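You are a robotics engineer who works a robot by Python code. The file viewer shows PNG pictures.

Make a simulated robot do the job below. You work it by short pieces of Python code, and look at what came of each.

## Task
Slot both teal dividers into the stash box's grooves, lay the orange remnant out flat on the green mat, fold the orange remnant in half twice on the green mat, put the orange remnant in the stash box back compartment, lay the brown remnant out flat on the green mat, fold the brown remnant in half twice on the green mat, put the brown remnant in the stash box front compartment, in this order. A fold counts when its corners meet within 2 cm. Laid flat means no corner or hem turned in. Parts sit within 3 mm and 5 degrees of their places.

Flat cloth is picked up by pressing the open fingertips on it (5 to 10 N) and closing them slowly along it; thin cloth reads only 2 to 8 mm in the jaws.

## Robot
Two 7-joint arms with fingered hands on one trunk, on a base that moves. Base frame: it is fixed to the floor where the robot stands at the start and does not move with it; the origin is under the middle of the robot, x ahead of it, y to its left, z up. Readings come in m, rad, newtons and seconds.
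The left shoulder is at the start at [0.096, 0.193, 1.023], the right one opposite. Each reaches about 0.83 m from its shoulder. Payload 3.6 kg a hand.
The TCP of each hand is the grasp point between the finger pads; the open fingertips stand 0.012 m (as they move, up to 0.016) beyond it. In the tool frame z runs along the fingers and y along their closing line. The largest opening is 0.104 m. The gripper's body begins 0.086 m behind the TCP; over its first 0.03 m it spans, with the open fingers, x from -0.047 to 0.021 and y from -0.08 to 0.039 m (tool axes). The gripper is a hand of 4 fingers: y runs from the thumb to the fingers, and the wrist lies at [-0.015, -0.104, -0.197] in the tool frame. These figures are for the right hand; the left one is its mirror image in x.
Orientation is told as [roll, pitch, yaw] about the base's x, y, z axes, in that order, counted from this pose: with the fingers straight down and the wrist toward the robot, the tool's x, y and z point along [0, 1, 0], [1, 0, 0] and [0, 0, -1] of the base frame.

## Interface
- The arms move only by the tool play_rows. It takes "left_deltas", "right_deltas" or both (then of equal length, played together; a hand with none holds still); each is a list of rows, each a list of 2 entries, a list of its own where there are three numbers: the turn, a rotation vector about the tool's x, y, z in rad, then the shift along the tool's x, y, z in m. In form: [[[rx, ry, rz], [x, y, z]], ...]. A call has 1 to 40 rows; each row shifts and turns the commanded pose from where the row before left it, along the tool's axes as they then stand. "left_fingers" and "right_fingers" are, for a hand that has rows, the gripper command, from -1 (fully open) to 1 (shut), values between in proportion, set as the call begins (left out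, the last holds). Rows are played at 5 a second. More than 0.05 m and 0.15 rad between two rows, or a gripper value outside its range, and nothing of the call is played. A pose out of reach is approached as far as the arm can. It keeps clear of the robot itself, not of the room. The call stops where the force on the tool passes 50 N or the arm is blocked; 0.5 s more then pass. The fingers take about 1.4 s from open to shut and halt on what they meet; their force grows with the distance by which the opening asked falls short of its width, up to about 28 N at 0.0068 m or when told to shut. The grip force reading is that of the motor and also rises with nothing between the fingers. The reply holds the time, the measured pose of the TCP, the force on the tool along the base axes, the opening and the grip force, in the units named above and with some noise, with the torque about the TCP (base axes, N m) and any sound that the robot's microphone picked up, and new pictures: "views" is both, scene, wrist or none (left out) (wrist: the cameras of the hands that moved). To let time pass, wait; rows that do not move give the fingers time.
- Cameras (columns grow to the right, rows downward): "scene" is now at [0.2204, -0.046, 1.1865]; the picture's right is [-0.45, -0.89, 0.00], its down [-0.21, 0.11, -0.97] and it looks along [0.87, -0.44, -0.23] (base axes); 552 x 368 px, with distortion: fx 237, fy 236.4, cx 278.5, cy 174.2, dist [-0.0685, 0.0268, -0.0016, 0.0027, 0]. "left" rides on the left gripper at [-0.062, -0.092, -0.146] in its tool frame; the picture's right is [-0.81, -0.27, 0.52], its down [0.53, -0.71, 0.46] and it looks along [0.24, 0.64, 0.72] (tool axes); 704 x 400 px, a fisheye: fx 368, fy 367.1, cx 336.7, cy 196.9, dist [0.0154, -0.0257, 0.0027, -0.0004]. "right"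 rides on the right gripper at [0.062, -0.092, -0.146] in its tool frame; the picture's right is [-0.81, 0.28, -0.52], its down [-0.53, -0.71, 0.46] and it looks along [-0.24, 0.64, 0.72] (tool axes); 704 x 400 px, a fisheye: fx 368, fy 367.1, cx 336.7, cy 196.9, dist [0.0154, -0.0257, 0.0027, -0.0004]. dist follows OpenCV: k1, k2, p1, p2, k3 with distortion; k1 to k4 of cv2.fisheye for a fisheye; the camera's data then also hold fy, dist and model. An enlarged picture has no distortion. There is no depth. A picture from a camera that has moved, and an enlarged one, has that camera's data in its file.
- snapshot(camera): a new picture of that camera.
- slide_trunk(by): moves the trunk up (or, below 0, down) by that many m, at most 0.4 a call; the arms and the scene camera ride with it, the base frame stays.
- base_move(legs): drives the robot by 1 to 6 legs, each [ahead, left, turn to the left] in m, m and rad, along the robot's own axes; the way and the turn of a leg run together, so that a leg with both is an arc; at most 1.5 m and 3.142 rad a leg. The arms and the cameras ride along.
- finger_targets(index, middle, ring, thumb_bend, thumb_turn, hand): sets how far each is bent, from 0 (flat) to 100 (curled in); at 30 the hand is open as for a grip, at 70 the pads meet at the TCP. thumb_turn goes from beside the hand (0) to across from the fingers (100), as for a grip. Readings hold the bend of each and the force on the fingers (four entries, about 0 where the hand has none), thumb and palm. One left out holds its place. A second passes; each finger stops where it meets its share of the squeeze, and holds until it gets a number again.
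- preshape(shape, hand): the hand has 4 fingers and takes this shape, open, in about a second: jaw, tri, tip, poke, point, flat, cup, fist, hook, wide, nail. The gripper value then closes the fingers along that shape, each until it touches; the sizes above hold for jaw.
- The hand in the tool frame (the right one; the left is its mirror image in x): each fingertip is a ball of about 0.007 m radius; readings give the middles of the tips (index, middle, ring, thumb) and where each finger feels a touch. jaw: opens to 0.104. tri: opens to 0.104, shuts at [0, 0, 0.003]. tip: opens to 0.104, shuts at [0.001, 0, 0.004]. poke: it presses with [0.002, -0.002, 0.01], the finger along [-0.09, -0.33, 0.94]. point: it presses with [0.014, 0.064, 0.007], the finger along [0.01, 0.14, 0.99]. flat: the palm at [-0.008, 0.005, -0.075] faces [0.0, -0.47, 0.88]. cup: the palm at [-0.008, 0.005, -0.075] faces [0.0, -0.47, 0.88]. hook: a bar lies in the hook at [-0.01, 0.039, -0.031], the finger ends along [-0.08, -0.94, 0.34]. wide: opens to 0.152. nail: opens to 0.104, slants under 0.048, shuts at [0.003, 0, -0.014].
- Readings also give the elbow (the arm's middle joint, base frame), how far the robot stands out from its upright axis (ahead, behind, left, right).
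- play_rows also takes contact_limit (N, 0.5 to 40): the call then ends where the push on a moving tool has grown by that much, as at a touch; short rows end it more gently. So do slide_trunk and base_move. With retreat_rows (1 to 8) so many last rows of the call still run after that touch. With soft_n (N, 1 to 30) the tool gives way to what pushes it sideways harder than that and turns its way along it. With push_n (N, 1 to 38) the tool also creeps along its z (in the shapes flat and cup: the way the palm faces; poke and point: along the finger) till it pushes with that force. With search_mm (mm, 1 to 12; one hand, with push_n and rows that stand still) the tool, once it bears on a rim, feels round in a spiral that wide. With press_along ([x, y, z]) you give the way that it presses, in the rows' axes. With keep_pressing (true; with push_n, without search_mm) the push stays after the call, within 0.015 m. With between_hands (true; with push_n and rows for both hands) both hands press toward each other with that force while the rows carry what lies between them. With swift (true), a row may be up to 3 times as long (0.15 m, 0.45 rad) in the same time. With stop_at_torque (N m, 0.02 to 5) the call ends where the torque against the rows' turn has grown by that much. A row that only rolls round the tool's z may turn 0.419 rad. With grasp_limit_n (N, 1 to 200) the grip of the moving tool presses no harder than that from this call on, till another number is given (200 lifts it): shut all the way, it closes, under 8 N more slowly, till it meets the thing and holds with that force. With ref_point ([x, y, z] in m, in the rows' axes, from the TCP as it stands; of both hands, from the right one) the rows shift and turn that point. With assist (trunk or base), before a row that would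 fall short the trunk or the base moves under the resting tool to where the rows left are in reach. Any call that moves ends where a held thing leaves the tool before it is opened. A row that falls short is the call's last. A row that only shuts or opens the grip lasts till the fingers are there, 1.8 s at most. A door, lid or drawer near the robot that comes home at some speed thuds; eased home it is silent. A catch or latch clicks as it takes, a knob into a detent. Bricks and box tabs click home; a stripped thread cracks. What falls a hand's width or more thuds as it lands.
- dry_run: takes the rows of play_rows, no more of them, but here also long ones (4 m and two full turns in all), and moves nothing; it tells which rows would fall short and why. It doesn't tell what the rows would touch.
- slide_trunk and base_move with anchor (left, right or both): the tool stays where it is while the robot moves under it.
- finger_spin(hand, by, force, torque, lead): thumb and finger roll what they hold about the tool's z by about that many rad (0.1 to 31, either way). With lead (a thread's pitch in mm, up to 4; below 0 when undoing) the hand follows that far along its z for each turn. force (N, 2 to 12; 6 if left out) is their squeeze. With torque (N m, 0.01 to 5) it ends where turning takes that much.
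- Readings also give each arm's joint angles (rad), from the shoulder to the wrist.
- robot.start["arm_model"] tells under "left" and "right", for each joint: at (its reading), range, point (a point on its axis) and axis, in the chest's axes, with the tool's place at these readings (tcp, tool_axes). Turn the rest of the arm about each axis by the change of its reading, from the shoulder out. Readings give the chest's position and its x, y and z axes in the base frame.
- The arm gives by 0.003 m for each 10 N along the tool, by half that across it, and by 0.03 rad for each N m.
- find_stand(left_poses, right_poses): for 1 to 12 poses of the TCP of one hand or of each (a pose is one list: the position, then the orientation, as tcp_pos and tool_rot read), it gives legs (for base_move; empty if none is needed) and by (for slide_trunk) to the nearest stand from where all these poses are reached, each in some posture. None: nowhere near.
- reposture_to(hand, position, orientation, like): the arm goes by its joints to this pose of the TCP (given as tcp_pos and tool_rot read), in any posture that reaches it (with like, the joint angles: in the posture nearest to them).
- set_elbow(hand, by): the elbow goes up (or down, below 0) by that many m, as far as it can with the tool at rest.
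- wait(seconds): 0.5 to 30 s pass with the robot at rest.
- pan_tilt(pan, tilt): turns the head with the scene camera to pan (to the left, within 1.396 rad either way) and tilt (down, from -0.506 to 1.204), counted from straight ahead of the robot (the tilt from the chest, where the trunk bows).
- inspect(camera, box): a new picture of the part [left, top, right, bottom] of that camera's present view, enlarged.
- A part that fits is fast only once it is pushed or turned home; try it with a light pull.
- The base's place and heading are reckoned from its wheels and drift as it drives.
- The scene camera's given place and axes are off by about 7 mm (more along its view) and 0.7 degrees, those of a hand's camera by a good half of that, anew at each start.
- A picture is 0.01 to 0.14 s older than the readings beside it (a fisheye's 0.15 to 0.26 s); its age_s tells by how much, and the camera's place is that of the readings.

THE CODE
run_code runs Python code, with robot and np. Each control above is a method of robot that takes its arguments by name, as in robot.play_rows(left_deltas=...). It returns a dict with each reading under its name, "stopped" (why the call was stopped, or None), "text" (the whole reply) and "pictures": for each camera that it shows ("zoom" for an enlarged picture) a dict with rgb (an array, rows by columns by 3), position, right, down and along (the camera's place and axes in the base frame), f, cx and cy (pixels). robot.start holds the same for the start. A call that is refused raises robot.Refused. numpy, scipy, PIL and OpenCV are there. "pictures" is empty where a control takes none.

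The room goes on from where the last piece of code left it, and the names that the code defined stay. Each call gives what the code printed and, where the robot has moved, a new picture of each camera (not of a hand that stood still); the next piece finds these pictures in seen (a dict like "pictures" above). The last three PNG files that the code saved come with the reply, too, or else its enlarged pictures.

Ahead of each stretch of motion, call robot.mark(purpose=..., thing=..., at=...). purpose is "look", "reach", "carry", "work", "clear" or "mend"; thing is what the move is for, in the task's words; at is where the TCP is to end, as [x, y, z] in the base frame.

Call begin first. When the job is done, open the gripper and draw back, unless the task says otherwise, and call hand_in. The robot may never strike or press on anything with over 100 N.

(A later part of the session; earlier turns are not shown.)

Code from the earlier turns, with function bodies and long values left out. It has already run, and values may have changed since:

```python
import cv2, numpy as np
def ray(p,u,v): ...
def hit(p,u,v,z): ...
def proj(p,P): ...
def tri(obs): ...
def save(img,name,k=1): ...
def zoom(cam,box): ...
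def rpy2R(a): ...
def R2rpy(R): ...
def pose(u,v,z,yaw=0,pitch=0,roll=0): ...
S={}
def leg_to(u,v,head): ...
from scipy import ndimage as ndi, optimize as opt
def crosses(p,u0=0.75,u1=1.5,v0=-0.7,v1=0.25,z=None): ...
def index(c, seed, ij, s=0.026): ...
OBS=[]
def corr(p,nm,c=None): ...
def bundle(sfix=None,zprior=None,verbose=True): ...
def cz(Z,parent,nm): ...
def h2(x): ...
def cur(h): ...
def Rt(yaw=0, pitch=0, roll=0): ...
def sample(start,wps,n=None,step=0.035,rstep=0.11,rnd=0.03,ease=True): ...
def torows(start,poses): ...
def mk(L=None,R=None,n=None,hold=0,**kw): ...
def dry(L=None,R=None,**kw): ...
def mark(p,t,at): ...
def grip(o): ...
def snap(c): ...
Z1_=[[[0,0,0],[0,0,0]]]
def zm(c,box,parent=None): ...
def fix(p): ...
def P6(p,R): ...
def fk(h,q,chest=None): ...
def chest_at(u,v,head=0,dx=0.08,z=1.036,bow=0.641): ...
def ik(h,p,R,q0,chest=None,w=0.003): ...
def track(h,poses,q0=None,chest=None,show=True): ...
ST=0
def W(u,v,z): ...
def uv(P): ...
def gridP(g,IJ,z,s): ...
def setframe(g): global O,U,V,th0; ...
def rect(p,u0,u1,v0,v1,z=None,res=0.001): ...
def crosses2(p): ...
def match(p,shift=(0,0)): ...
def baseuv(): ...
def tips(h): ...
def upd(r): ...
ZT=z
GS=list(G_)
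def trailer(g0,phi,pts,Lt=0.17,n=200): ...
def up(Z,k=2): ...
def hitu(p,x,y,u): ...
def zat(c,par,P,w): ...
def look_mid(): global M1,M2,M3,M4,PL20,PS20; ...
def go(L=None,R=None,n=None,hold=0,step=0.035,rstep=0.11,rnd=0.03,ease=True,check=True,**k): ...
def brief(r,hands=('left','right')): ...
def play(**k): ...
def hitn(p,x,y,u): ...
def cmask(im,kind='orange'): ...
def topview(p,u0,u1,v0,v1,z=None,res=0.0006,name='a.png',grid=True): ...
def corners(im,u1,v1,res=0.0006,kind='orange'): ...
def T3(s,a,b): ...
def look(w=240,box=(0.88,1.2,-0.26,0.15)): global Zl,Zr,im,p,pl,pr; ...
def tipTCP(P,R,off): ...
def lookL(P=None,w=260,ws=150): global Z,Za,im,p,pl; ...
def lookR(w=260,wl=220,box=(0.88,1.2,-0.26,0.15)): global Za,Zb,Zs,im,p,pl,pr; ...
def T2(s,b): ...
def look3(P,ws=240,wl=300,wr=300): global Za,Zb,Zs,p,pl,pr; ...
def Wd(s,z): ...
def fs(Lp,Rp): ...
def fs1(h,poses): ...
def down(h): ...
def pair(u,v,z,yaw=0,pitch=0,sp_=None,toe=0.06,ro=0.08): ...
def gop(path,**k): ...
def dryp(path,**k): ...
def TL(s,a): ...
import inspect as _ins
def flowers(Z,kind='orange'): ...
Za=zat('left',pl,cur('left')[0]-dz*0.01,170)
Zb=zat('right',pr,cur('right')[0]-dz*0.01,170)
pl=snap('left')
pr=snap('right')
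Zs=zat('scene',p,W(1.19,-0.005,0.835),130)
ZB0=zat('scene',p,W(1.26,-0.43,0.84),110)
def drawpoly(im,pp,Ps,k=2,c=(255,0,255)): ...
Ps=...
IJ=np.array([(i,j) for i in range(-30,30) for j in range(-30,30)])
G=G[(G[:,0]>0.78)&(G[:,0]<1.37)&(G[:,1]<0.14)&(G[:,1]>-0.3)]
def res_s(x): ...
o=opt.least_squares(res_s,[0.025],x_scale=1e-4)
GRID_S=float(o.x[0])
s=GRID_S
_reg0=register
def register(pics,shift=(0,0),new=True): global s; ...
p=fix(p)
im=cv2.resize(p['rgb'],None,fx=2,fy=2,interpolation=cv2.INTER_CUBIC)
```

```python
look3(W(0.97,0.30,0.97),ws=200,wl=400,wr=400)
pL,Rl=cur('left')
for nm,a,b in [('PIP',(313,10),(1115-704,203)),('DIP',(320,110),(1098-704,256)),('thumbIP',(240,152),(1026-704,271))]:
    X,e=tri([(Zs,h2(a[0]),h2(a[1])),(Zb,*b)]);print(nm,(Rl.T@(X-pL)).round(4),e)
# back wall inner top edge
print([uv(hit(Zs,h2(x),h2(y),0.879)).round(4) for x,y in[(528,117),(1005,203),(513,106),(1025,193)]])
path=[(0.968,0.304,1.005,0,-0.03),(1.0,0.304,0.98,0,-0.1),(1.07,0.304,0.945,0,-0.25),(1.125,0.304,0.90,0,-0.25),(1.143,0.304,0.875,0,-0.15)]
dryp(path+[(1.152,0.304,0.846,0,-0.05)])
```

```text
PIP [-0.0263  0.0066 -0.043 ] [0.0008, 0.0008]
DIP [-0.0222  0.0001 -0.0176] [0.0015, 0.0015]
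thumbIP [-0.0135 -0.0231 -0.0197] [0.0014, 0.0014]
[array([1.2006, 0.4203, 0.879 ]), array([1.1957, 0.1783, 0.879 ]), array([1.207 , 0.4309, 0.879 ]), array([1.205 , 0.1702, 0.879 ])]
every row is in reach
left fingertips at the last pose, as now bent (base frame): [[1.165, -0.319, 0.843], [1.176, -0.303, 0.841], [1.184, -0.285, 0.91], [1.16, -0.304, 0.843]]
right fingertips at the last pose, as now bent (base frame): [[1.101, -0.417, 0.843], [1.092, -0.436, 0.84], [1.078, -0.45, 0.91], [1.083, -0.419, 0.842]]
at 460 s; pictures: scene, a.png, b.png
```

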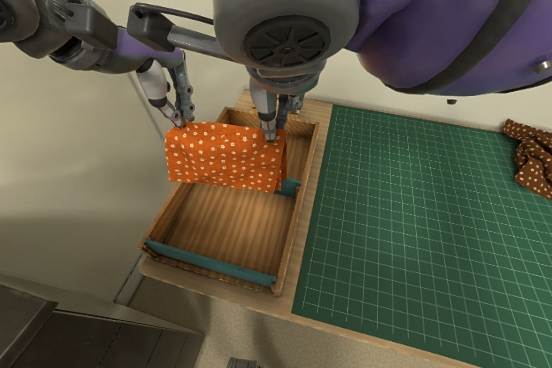

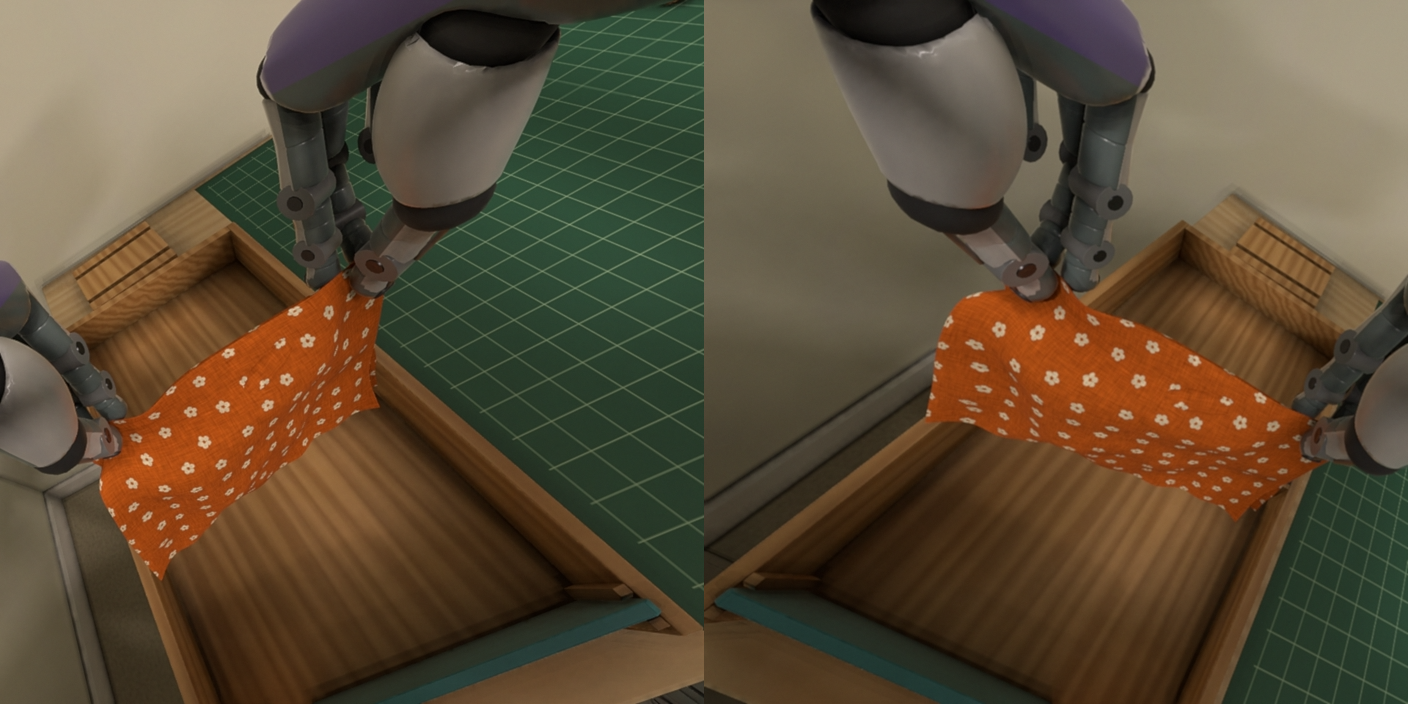

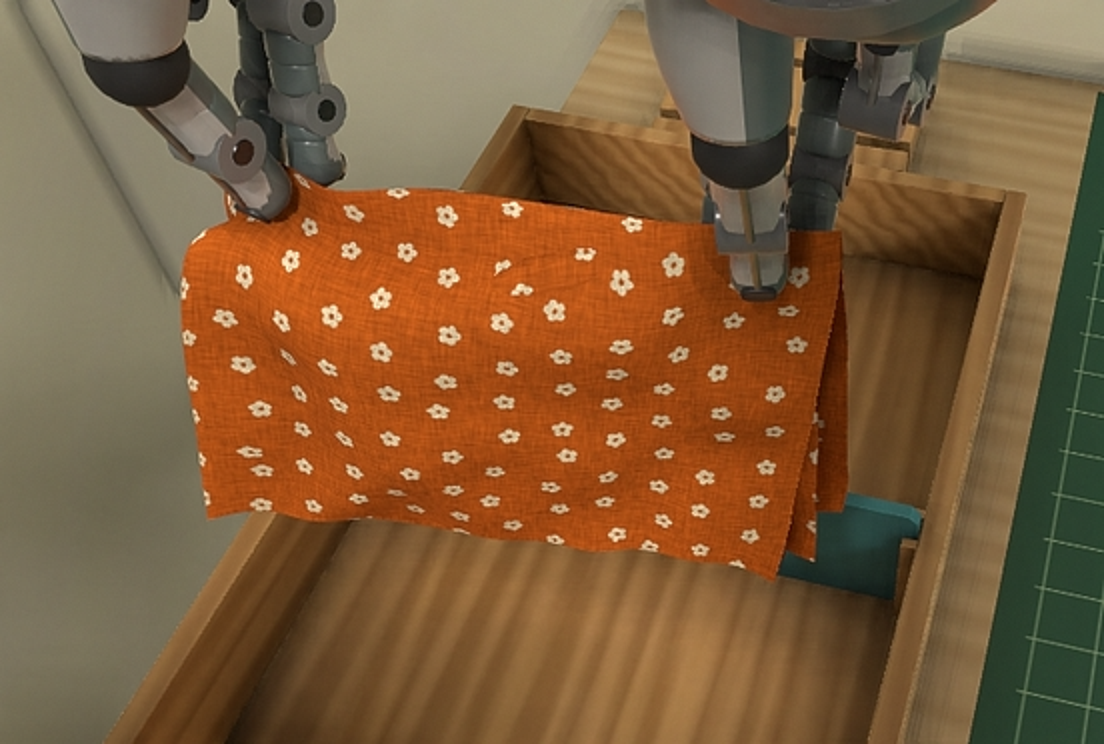

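```python
path=[(0.968,0.303,1.005,0,-0.03),(1.0,0.303,0.982,0,-0.1),(1.07,0.303,0.95,0,-0.22),(1.125,0.303,0.908,0,-0.22),(1.148,0.303,0.882,0,-0.15)]
mark('carry','orange remnant',pair(1.148,0.303,0.882)[1][0])
gop(path,step=0.015,rnd=0.03,hold=2)
look3(W(1.08,0.30,0.86),ws=160,wl=400,wr=400)
```

```text
t 464.8 stopped None
left [1.1482 0.3703 0.8822] F [-0.1, 0.5, -0.7] open 0.0 gf 13.7 ff [0.0, 0.1, 0.0, 0.0, 0.1, 0.0] elb [0.82 0.54 1.1 ] q [ 1.7   0.73 -1.33  1.43  1.12 -1.08  0.6 ]
right [1.1475 0.2352 0.8825] F [-0.1, -0.8, -0.3] open 0.0 gf 14.2 ff [0.0, 0.1, 0.0, 0.0, 0.0, 0.1] elb [ 0.95 -0.06  1.13] q [ 1.88  0.19 -1.63  1.29  0.99 -1.19  1.29]
at 465 s; pictures: scene, right, left, a.png, b.png
```

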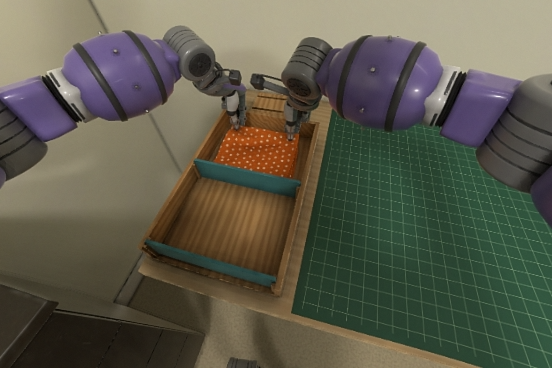

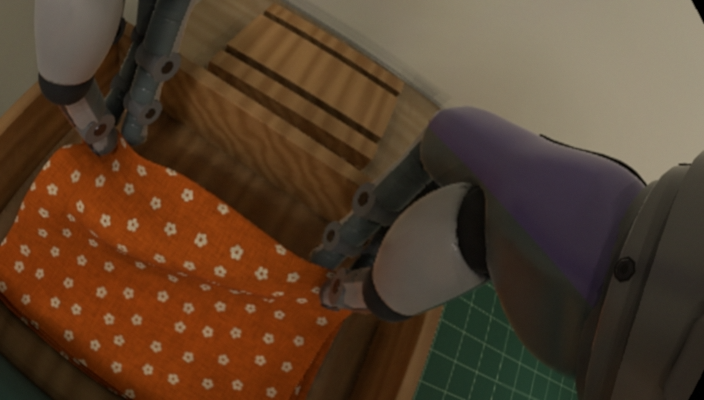

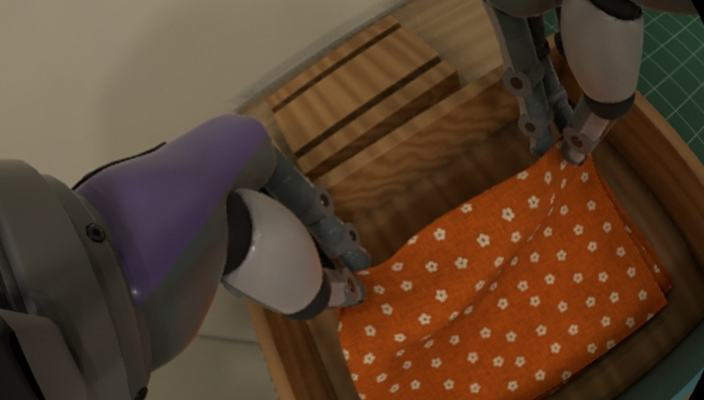

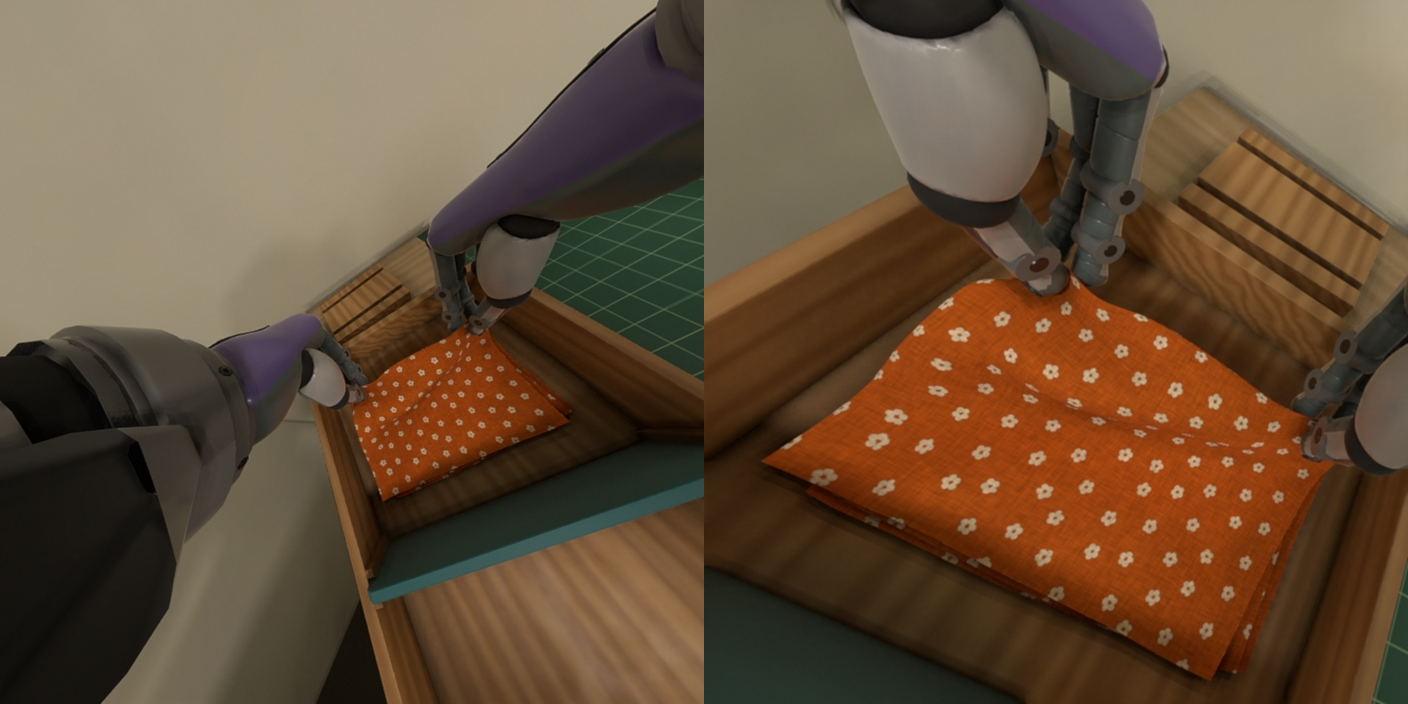

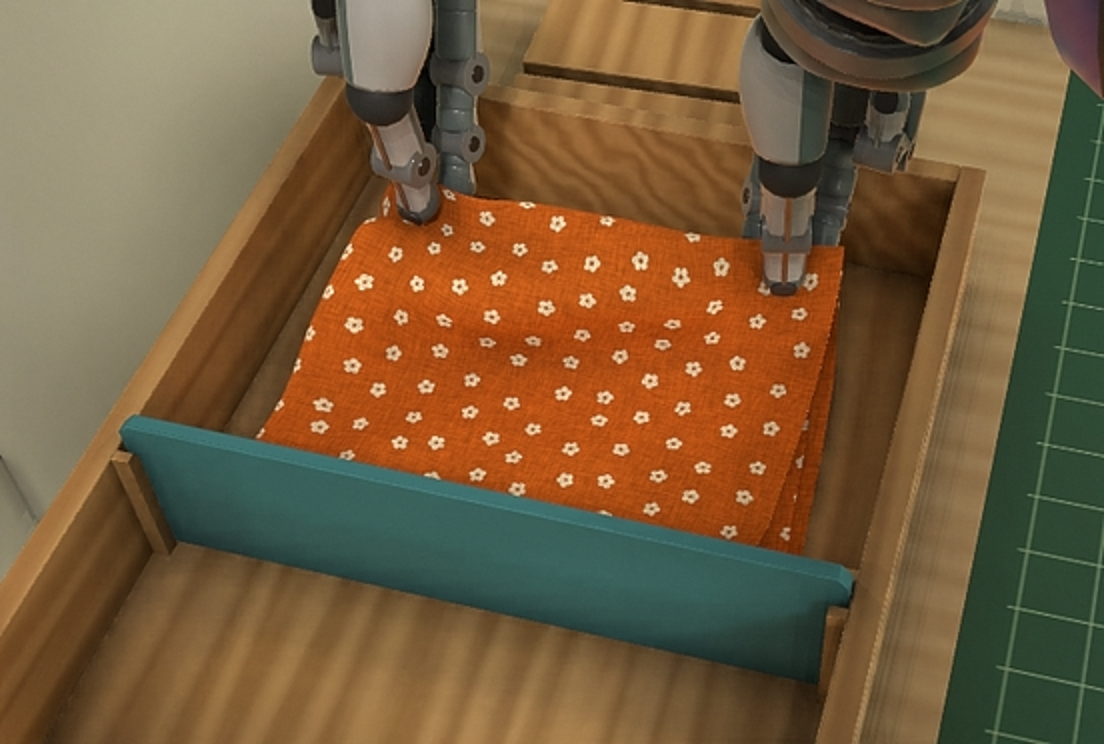

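```python
look3(W(1.04,0.22,0.832),ws=160,wl=110,wr=130)
ZaR,ZbR=Za,Zb
Za2=zat('left',pl,W(1.04,0.39,0.835),140);Zb2=zat('right',pr,W(1.04,0.39,0.835),140);save(np.hstack([Za2['rgb'],Zb2['rgb']]),'b.png')
print(proj(pl,W(1.04,0.39,0.835)),proj(pr,W(1.04,0.39,0.835)),proj(pr,W(1.04,0.22,0.835)))
```

```text
[419.6506 449.9009] [  0.5672 283.5534] [251.2762 450.2682]
at 465 s; pictures: a.png, b.png
```

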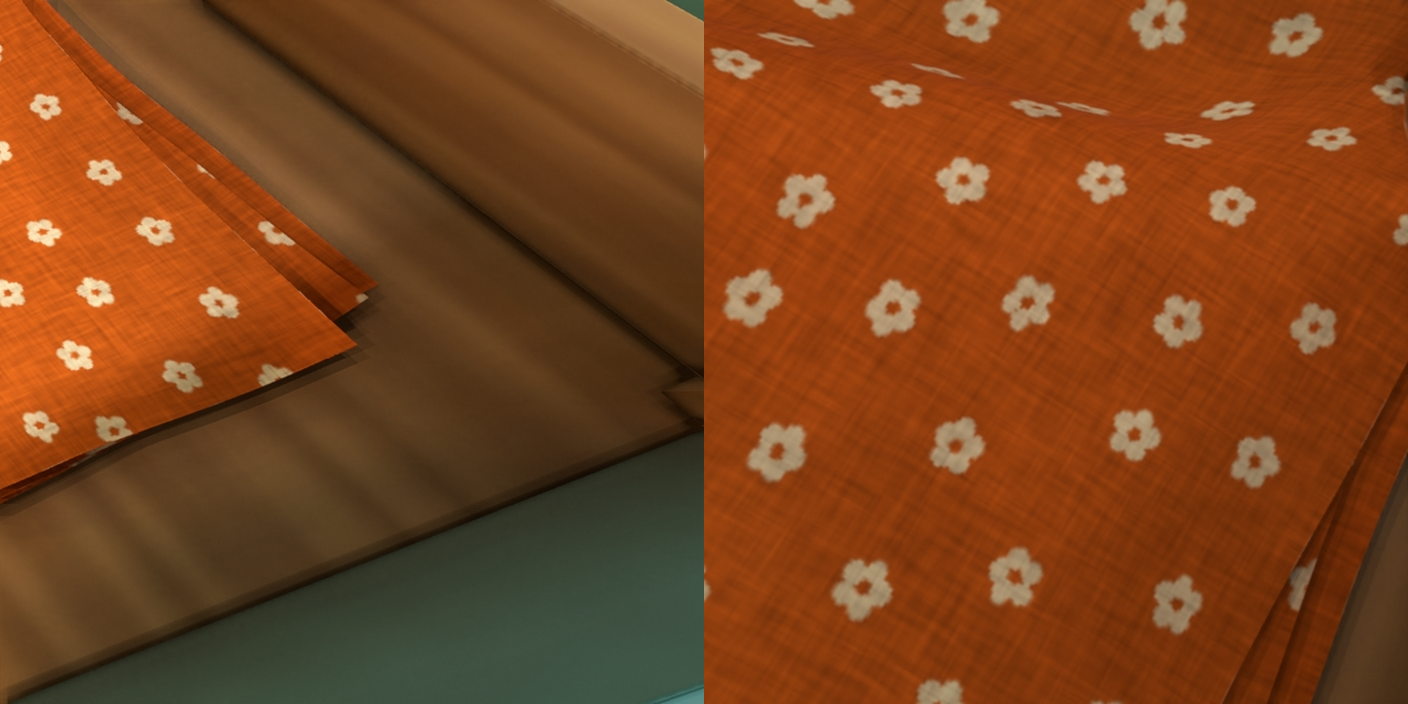

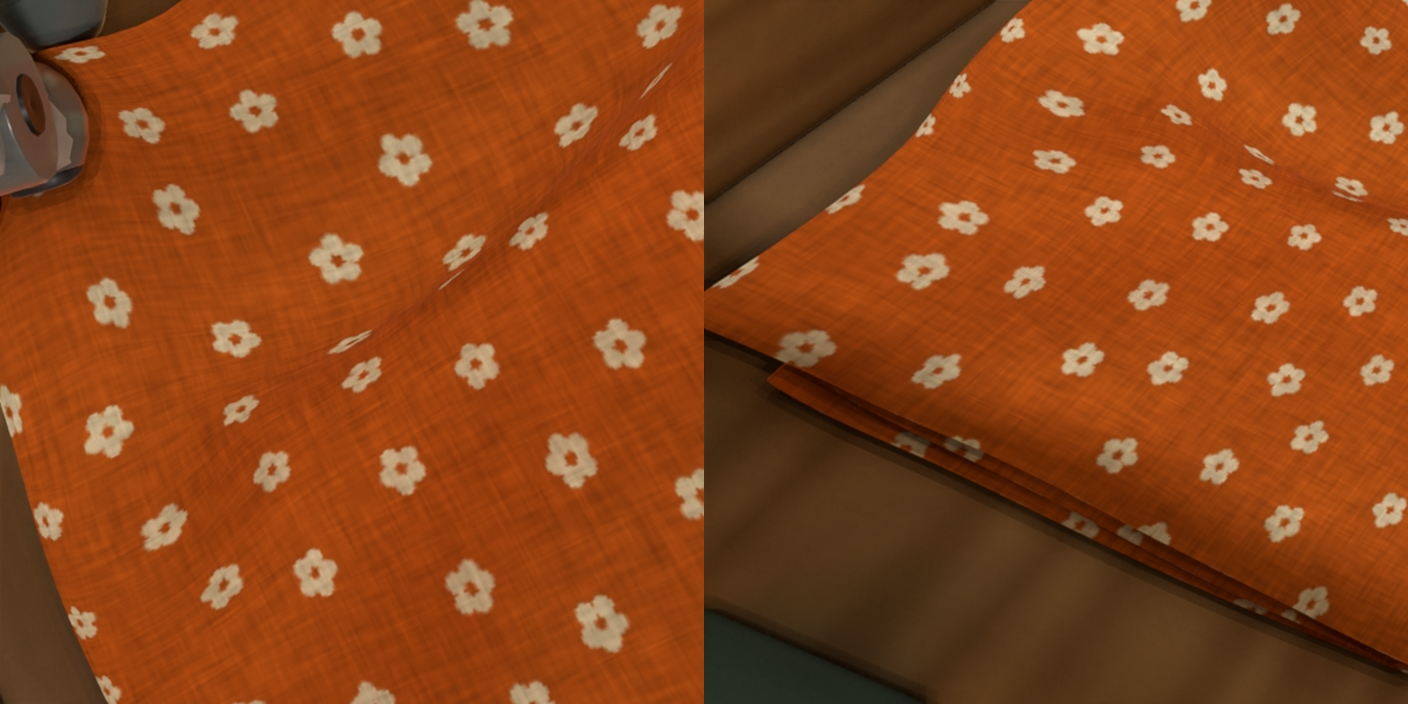

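```python
look3(W(1.08,0.30,0.86),ws=160,wl=400,wr=400)
for nm,a,b in [('L1',(358,345),(1213-704,680)),('L3',(368,297),(1232-704,674)),('L4',(376,286),(1243-704,675))]:
    X,e=tri([(ZaR,*a),(Zb,*b)]);print(nm,uv(X).round(4),e)
X,e=tri([(Za,383,501),(Zb,762-704,461)]);print('NLtop',uv(X).round(4),e)
print('NLlow',[uv(hit(Zb2,767-704,378,z)).round(4) for z in(0.830,0.834)])
```

```text
L1 [1.0259 0.2051 0.8018] [0.0002, 0.0002]
L3 [1.0332 0.1998 0.8099] [0.001, 0.001]
L4 [1.0314 0.1874 0.7916] [0.0009, 0.0009]
NLtop [1.034  0.4142 0.8221] [0.0004, 0.0004]
NLlow [array([1.0325, 0.3911, 0.83  ]), array([1.0333, 0.3891, 0.834 ])]
at 465 s; pictures: a.png, b.png
```

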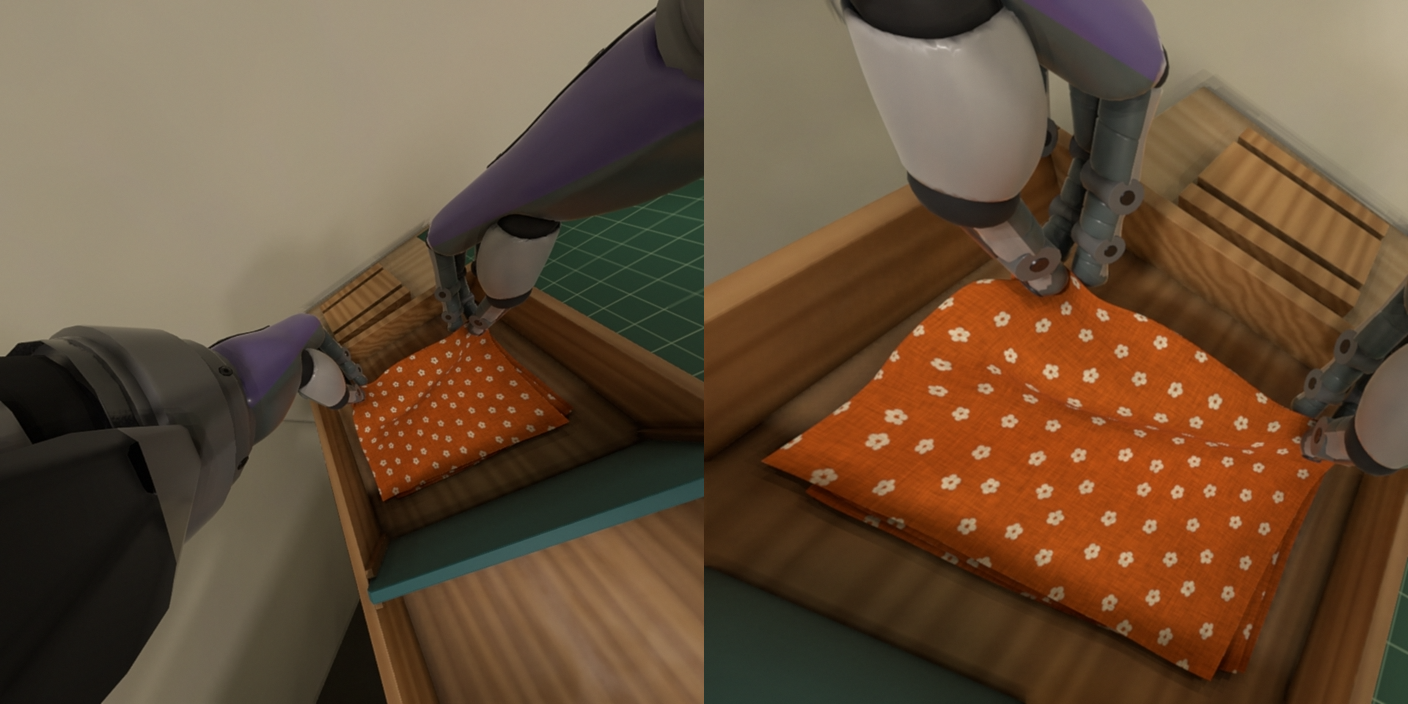

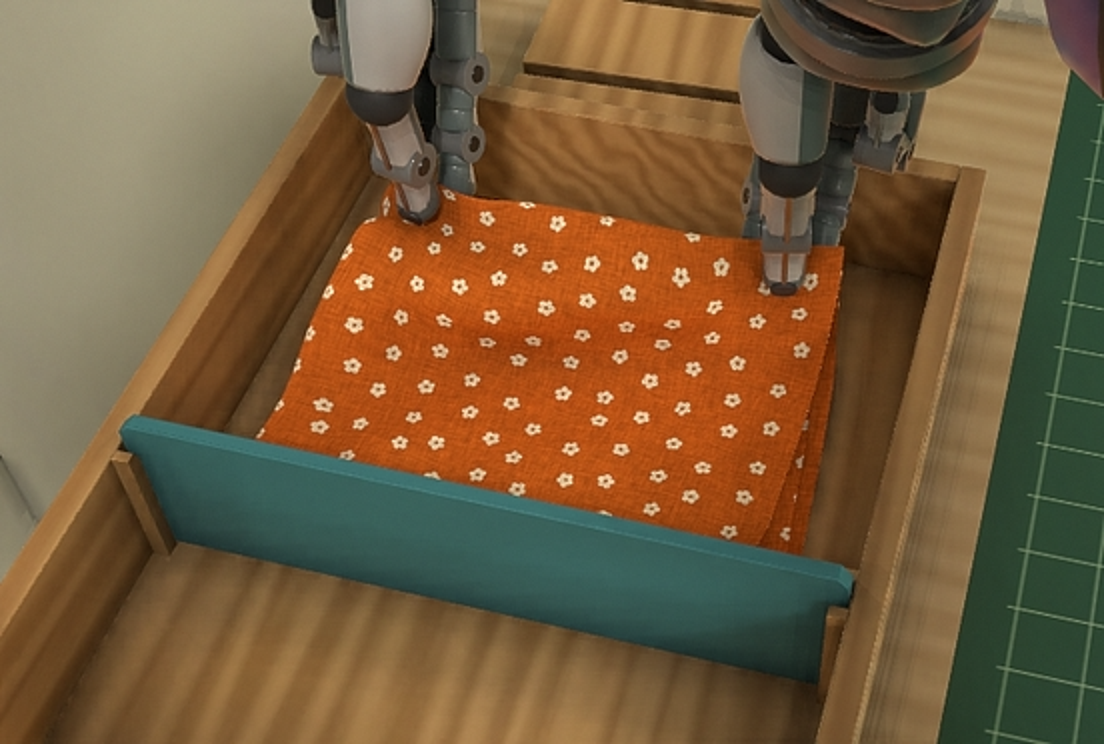

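```python
for nm,a,b,zs in [('L1',(358,345),(1213-704,680),(0.832,0.838)),('L3',(368,297),(1232-704,674),(0.831,)),('L4',(376,286),(1243-704,675),(0.829,))]:
    for z in zs: print(nm,uv(hit(ZaR,*a,z)).round(4),uv(hit(Zb,*b,z)).round(4))
for z in(0.836,0.842,0.848): print('NLtop',uv(hit(Za,383,501,z)).round(4),uv(hit(Zb,762-704,461,z)).round(4),uv(hit(Zs,h2(258),h2(435),z)).round(4))
print('NLlow',[uv(hit(Zb,805-704,491,z)).round(4) for z in(0.830,0.834)])
```

```text
L1 [1.0319 0.2194 0.832 ] [1.0315 0.2145 0.832 ]
L1 [1.0331 0.2223 0.838 ] [1.0327 0.2164 0.838 ]
L3 [1.0376 0.2107 0.831 ] [1.0359 0.207  0.831 ]
L4 [1.0383 0.2071 0.829 ] [1.0368 0.2012 0.829 ]
NLtop [1.0368 0.4088 0.836 ] [1.0361 0.4059 0.836 ] [1.048  0.4062 0.836 ]
NLtop [1.0378 0.4065 0.842 ] [1.0371 0.4023 0.842 ] [1.0436 0.403  0.842 ]
NLtop [1.0389 0.4042 0.848 ] [1.0382 0.3988 0.848 ] [1.0392 0.3997 0.848 ]
NLlow [array([1.0323, 0.3912, 0.83  ]), array([1.0331, 0.3891, 0.834 ])]
at 465 s; pictures: none, as the robot has not moved
```

```python
mark('carry','orange remnant',pair(1.165,0.299,0.849)[1][0])
gop([(1.159,0.301,0.866,0,-0.1),(1.165,0.299,0.849,0,-0.05)],step=0.01,rnd=0.01,hold=1)
mark('clear','orange remnant',pair(1.15,0.299,0.93)[1][0])
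r=play(left_deltas=Z1_*3,right_deltas=Z1_*3,left_fingers=grip(0.018),right_fingers=grip(0.018))
gop([(1.164,0.299,0.875,0,-0.03),(1.145,0.299,0.93,0,-0.1)],step=0.02,rnd=0.01,hold=2)
look3(W(1.08,0.30,0.85),ws=160,wl=400,wr=400)
```

```text
t 466.5 stopped None
left [1.164  0.3674 0.8585] F [-5.8, 5.2, 15.4] open 0.0 gf 14.3 ff [0.0, 17.0, 0.0, 0.1, 0.0, 0.0] elb [0.81 0.54 1.08] q [ 1.62  0.72 -1.32  1.42  0.97 -0.92  0.65]
right [1.162  0.2325 0.8579] F [-8.4, 3.9, 16.6] open 0.0 gf 14.4 ff [0.0, 19.0, 0.1, 0.0, 0.0, 0.0] elb [ 0.94 -0.06  1.11] q [ 1.83  0.19 -1.67  1.28  0.81 -1.11  1.37]
t 468.3 stopped None
left [1.1662 0.3666 0.8502] F [0.2, -0.7, 0.4] open 0.0182 gf 0.0 ff [0.0, 0.1, 0.0, 0.1, 0.0, 0.0] elb [0.82 0.53 1.08] q [ 1.62  0.71 -1.33  1.4   1.   -0.93  0.63]
right [1.1644 0.2297 0.8493] F [0.5, -0.2, 0.3] open 0.0154 gf 3.9 ff [0.0, 0.1, 0.0, 0.0, 0.0, 0.0] elb [ 0.94 -0.06  1.11] q [ 1.82  0.19 -1.67  1.25  0.84 -1.1   1.34]
t 470.4 stopped None
left [1.1457 0.3688 0.9295] F [0.4, 0.6, -0.3] open 0.0181 gf 0.0 ff [0.0, 0.1, 0.0, 0.0, 0.0, 0.0] elb [0.81 0.55 1.12] q [ 1.76  0.78 -1.3   1.54  1.12 -1.14  0.65]
right [1.1458 0.2325 0.9295] F [-0.1, -0.3, -0.5] open 0.0186 gf 0.1 ff [0.0, 0.0, 0.1, 0.1, 0.0, 0.1] elb [ 0.95 -0.07  1.15] q [ 1.95  0.23 -1.58  1.4   0.98 -1.28  1.32]
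at 470 s; pictures: scene, right, left, a.png, b.png
```

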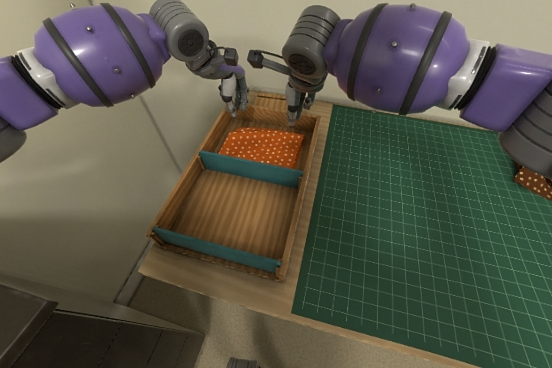

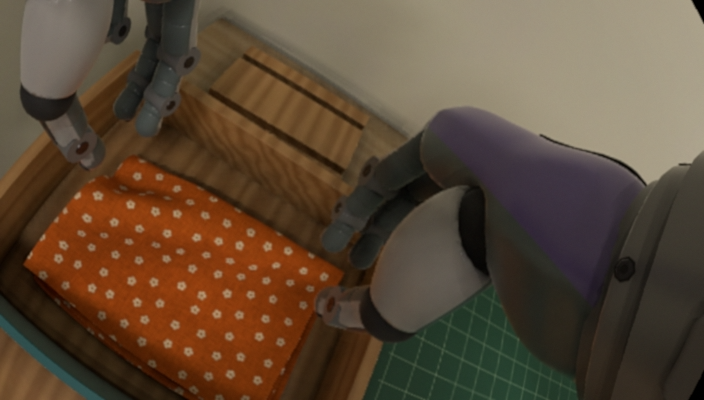

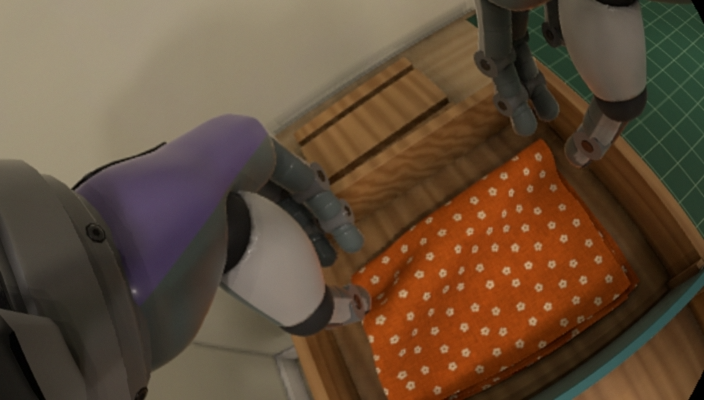

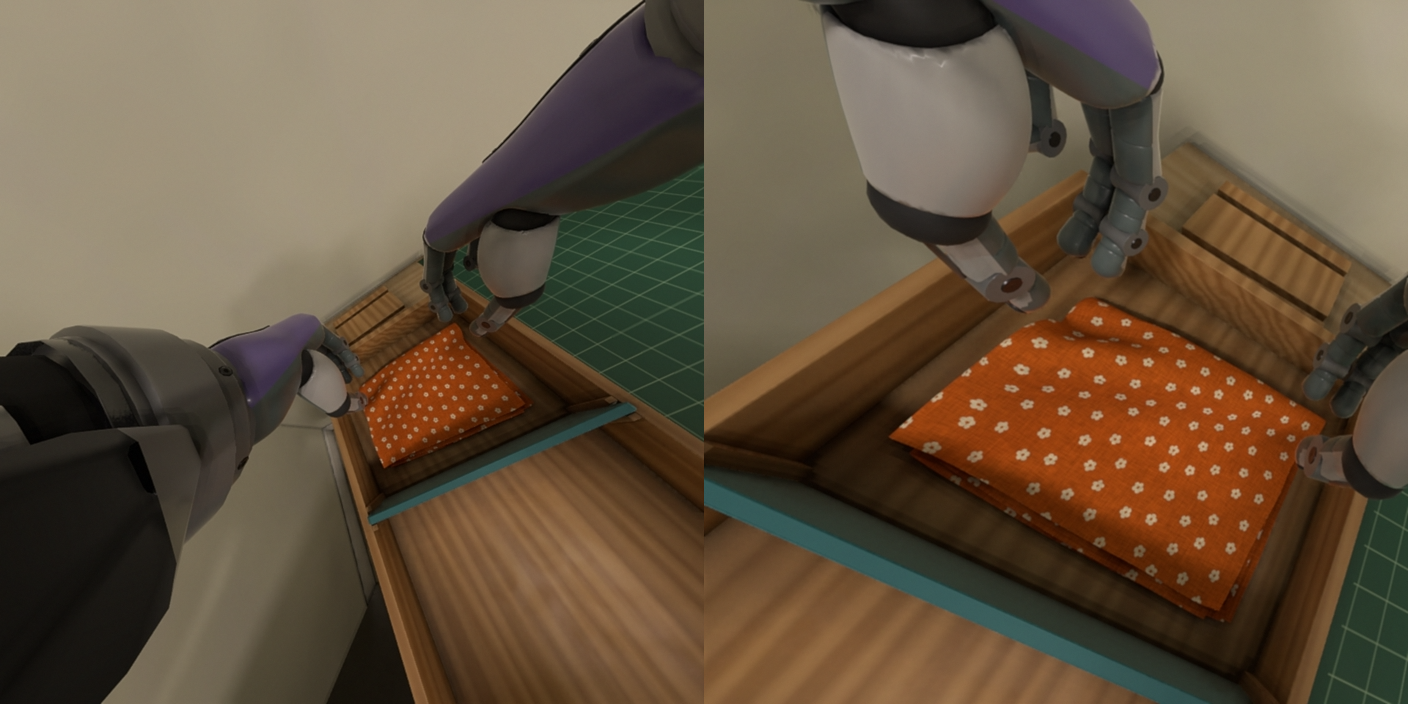

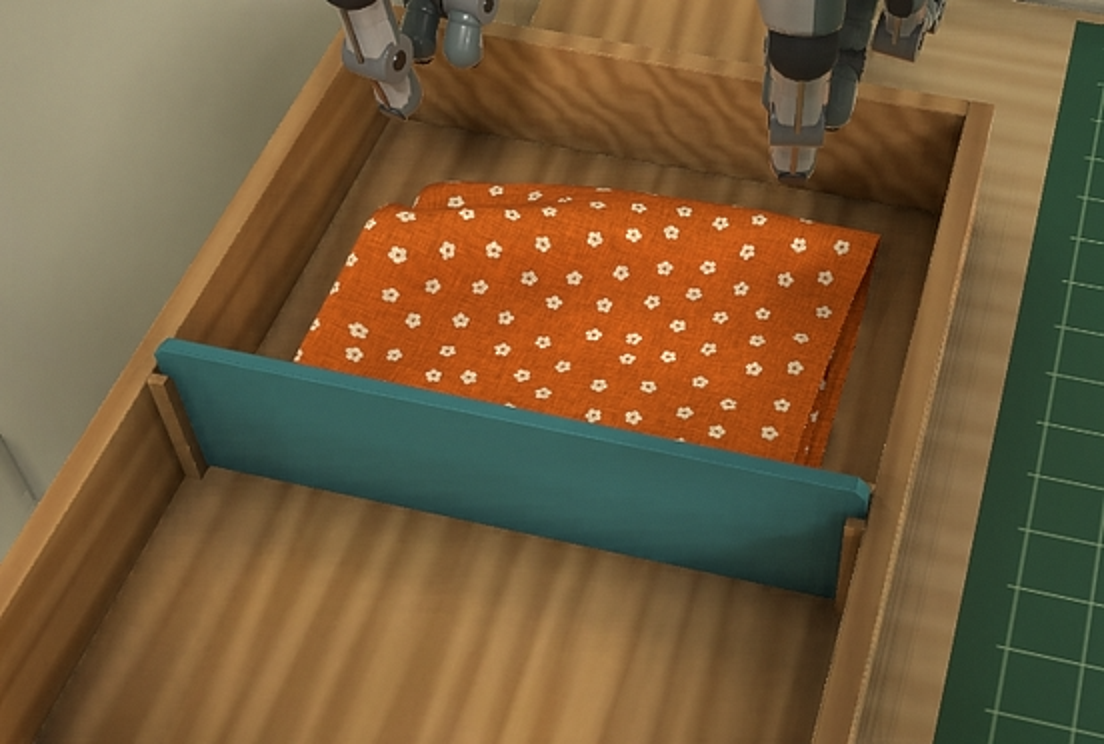

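```python
Zw=zat('scene',p,W(1.03,0.30,0.86),300);save(Zw['rgb'],'b.png',2)
print([uv(hit(Zs,h2(x),h2(y),0.879)).round(4) for x,y in[(966,113),(993,104)]])
print('mid divider top',[uv(hit(Zs,h2(x),h2(y),0.888)).round(4) for x,y in[(168,338),(862,478)]])
ZaR=zat('left',pl,W(1.05,0.21,0.832),110);ZbL=zat('right',pr,W(1.05,0.385,0.836),120);save(np.hstack([ZaR['rgb'],ZbL['rgb']]),'a.png')
ZbR=zm('right',[130,200,430,400],pr);save(ZbR['rgb'],'c.png')
```

```text
[array([1.2237, 0.1798, 0.879 ]), array([1.2315, 0.1705, 0.879 ])]
mid divider top [array([1.0337, 0.42  , 0.888 ]), array([1.0321, 0.1854, 0.888 ])]
at 470 s; pictures: b.png, a.png, c.png
```

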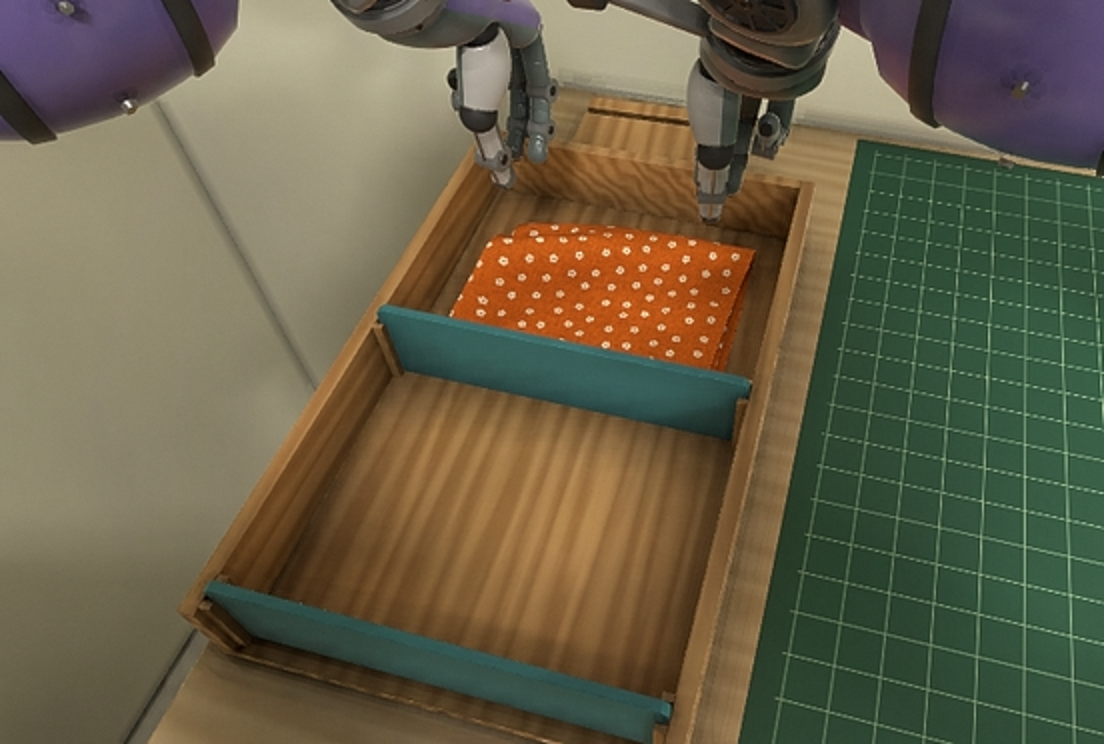

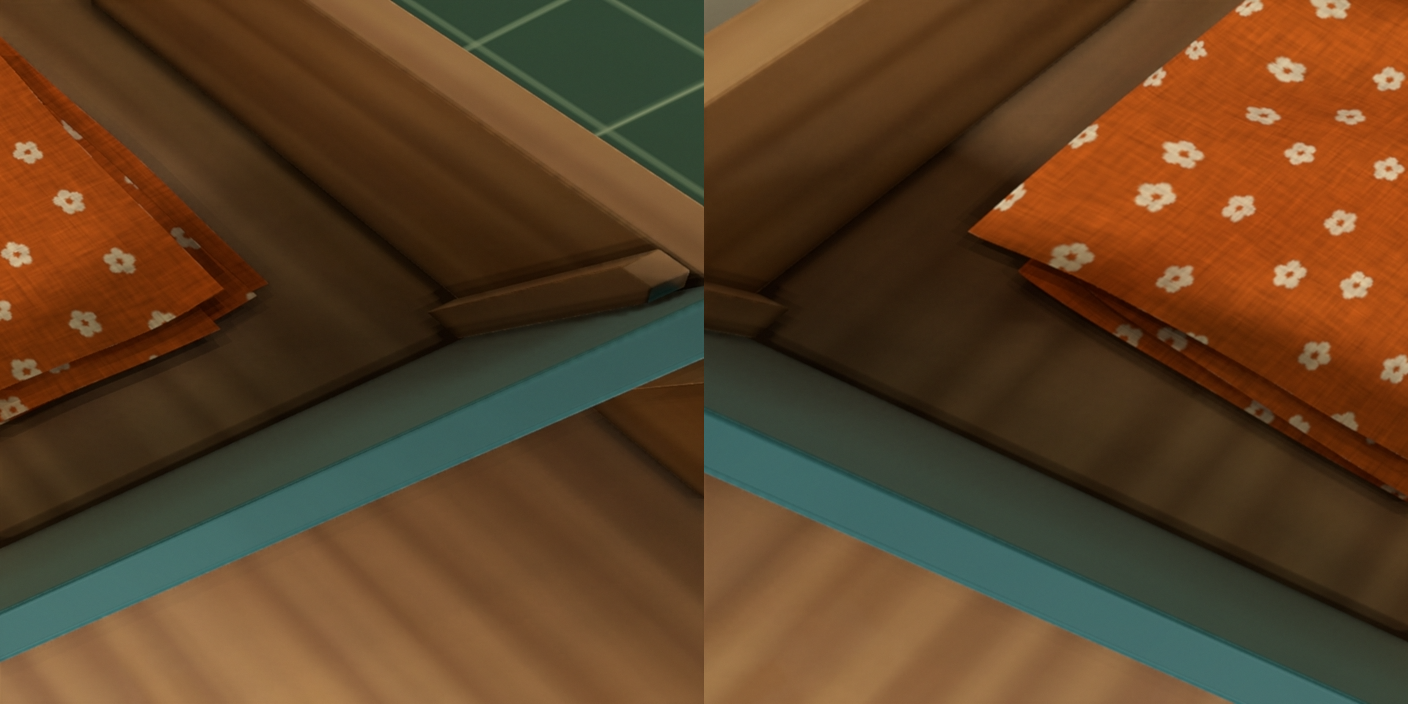

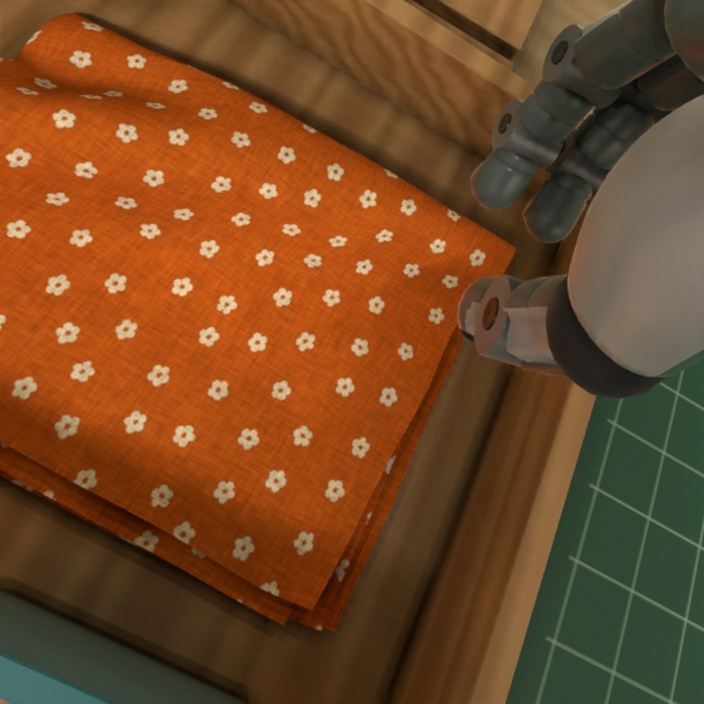

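```python
for nm,a,b,zs in [('L1',(222,288),(312,609),(0.834,0.84)),('L2',(219,329),(283,625),(0.833,)),('L3',(255,296),(328,630),(0.831,)),('L4',(266,284),(335,629),(0.829,))]:
    for z in zs: print(nm,uv(hit(ZaR,*a,z)).round(4),uv(hit(ZbR,*b,z)).round(4))
print('NLtop',[uv(hit(ZbL,969-704,231,z)).round(4) for z in(0.838,0.844)])
print('NLlow',[uv(hit(ZbL,1019-704,270,z)).round(4) for z in(0.830,0.834)])
for nm,x,y,z in [('frontdiv L',213,581,0.888),('frontdiv R',667,703,0.888),('mid L',386,305,0.888),('mid R',748,380,0.888),('floor midL',404,373,0.828),('floor midR',730,437,0.828),('box FL',180,607,0.879)]:
    print(nm,uv(hit(Zw,h2(x),h2(y),z)).round(4))
```

```text
L1 [1.0553 0.2141 0.834 ] [1.0551 0.2131 0.834 ]
L1 [1.0554 0.2164 0.84  ] [1.0553 0.2147 0.84  ]
L2 [1.0488 0.2207 0.833 ] [1.0488 0.2188 0.833 ]
L3 [1.0512 0.2092 0.831 ] [1.0521 0.2052 0.831 ]
L4 [1.0521 0.2047 0.829 ] [1.0529 0.2027 0.829 ]
NLtop [array([1.0612, 0.4003, 0.838 ]), array([1.0613, 0.3973, 0.844 ])]
NLlow [array([1.0588, 0.3915, 0.83  ]), array([1.0589, 0.3898, 0.834 ])]
frontdiv L [0.8395 0.4212 0.888 ]
frontdiv R [0.8366 0.1858 0.888 ]
mid L [1.0337 0.4185 0.888 ]
mid R [1.0306 0.1839 0.888 ]
floor midL [1.0255 0.4182 0.828 ]
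floor midR [1.0283 0.1903 0.828 ]
box FL [0.8257 0.4355 0.879 ]
at 470 s; pictures: none, as the robot has not moved
```

```python
ZB0f=fix(ZB0) if False else ZB0
for nm,x,y in [('C2',503,742),('C2hemL',200,594),('C2hemR',517,600),('pleat',455,536),('low',650,643),('k',720,545),('C4',866,480),('C4hem',760,395),('C5',213,37)]:
    print(nm,[uv(hit(ZB0,h2(x),h2(y),z)).round(3) for z in (0.822,0.85)])
im=rect(ZB0,1.12,1.42,-0.60,-0.27,0.822,0.0004);save(im,'a.png')
print(S['robot x, y, heading'],baseuv(),S['head pan, tilt'])
```

```text
C2 [array([ 1.139, -0.396,  0.822]), array([ 1.115, -0.376,  0.85 ])]
C2hemL [array([ 1.181, -0.327,  0.822]), array([ 1.153, -0.311,  0.85 ])]
C2hemR [array([ 1.191, -0.413,  0.822]), array([ 1.163, -0.391,  0.85 ])]
pleat [array([ 1.213, -0.402,  0.822]), array([ 1.184, -0.381,  0.85 ])]
low [array([ 1.18 , -0.444,  0.822]), array([ 1.153, -0.421,  0.85 ])]
k [array([ 1.22 , -0.474,  0.822]), array([ 1.19 , -0.449,  0.85 ])]
C4 [array([ 1.252, -0.523,  0.822]), array([ 1.221, -0.495,  0.85 ])]
C4hem [array([ 1.284, -0.504,  0.822]), array([ 1.251, -0.477,  0.85 ])]
C5 [array([ 1.44 , -0.376,  0.822]), array([ 1.398, -0.357,  0.85 ])]
[0.5363, -0.188, -0.475] [0.5552 0.134  0.0945] [0.148, 0.918]
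at 470 s; pictures: a.png
```

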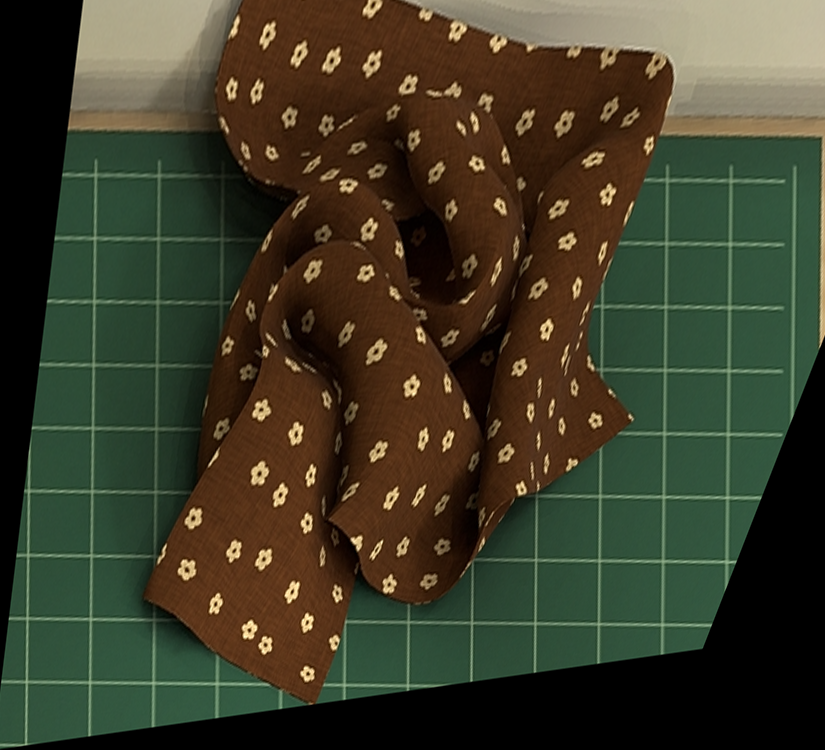

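```python
mark('look','brown remnant',cur('right')[0])
r=upd(robot.pan_tilt(pan=-1.0,tilt=1.0))
p=snap('scene');save(p['rgb'],'a.png',2)
```

```text
at 472 s; pictures: scene, a.png
```

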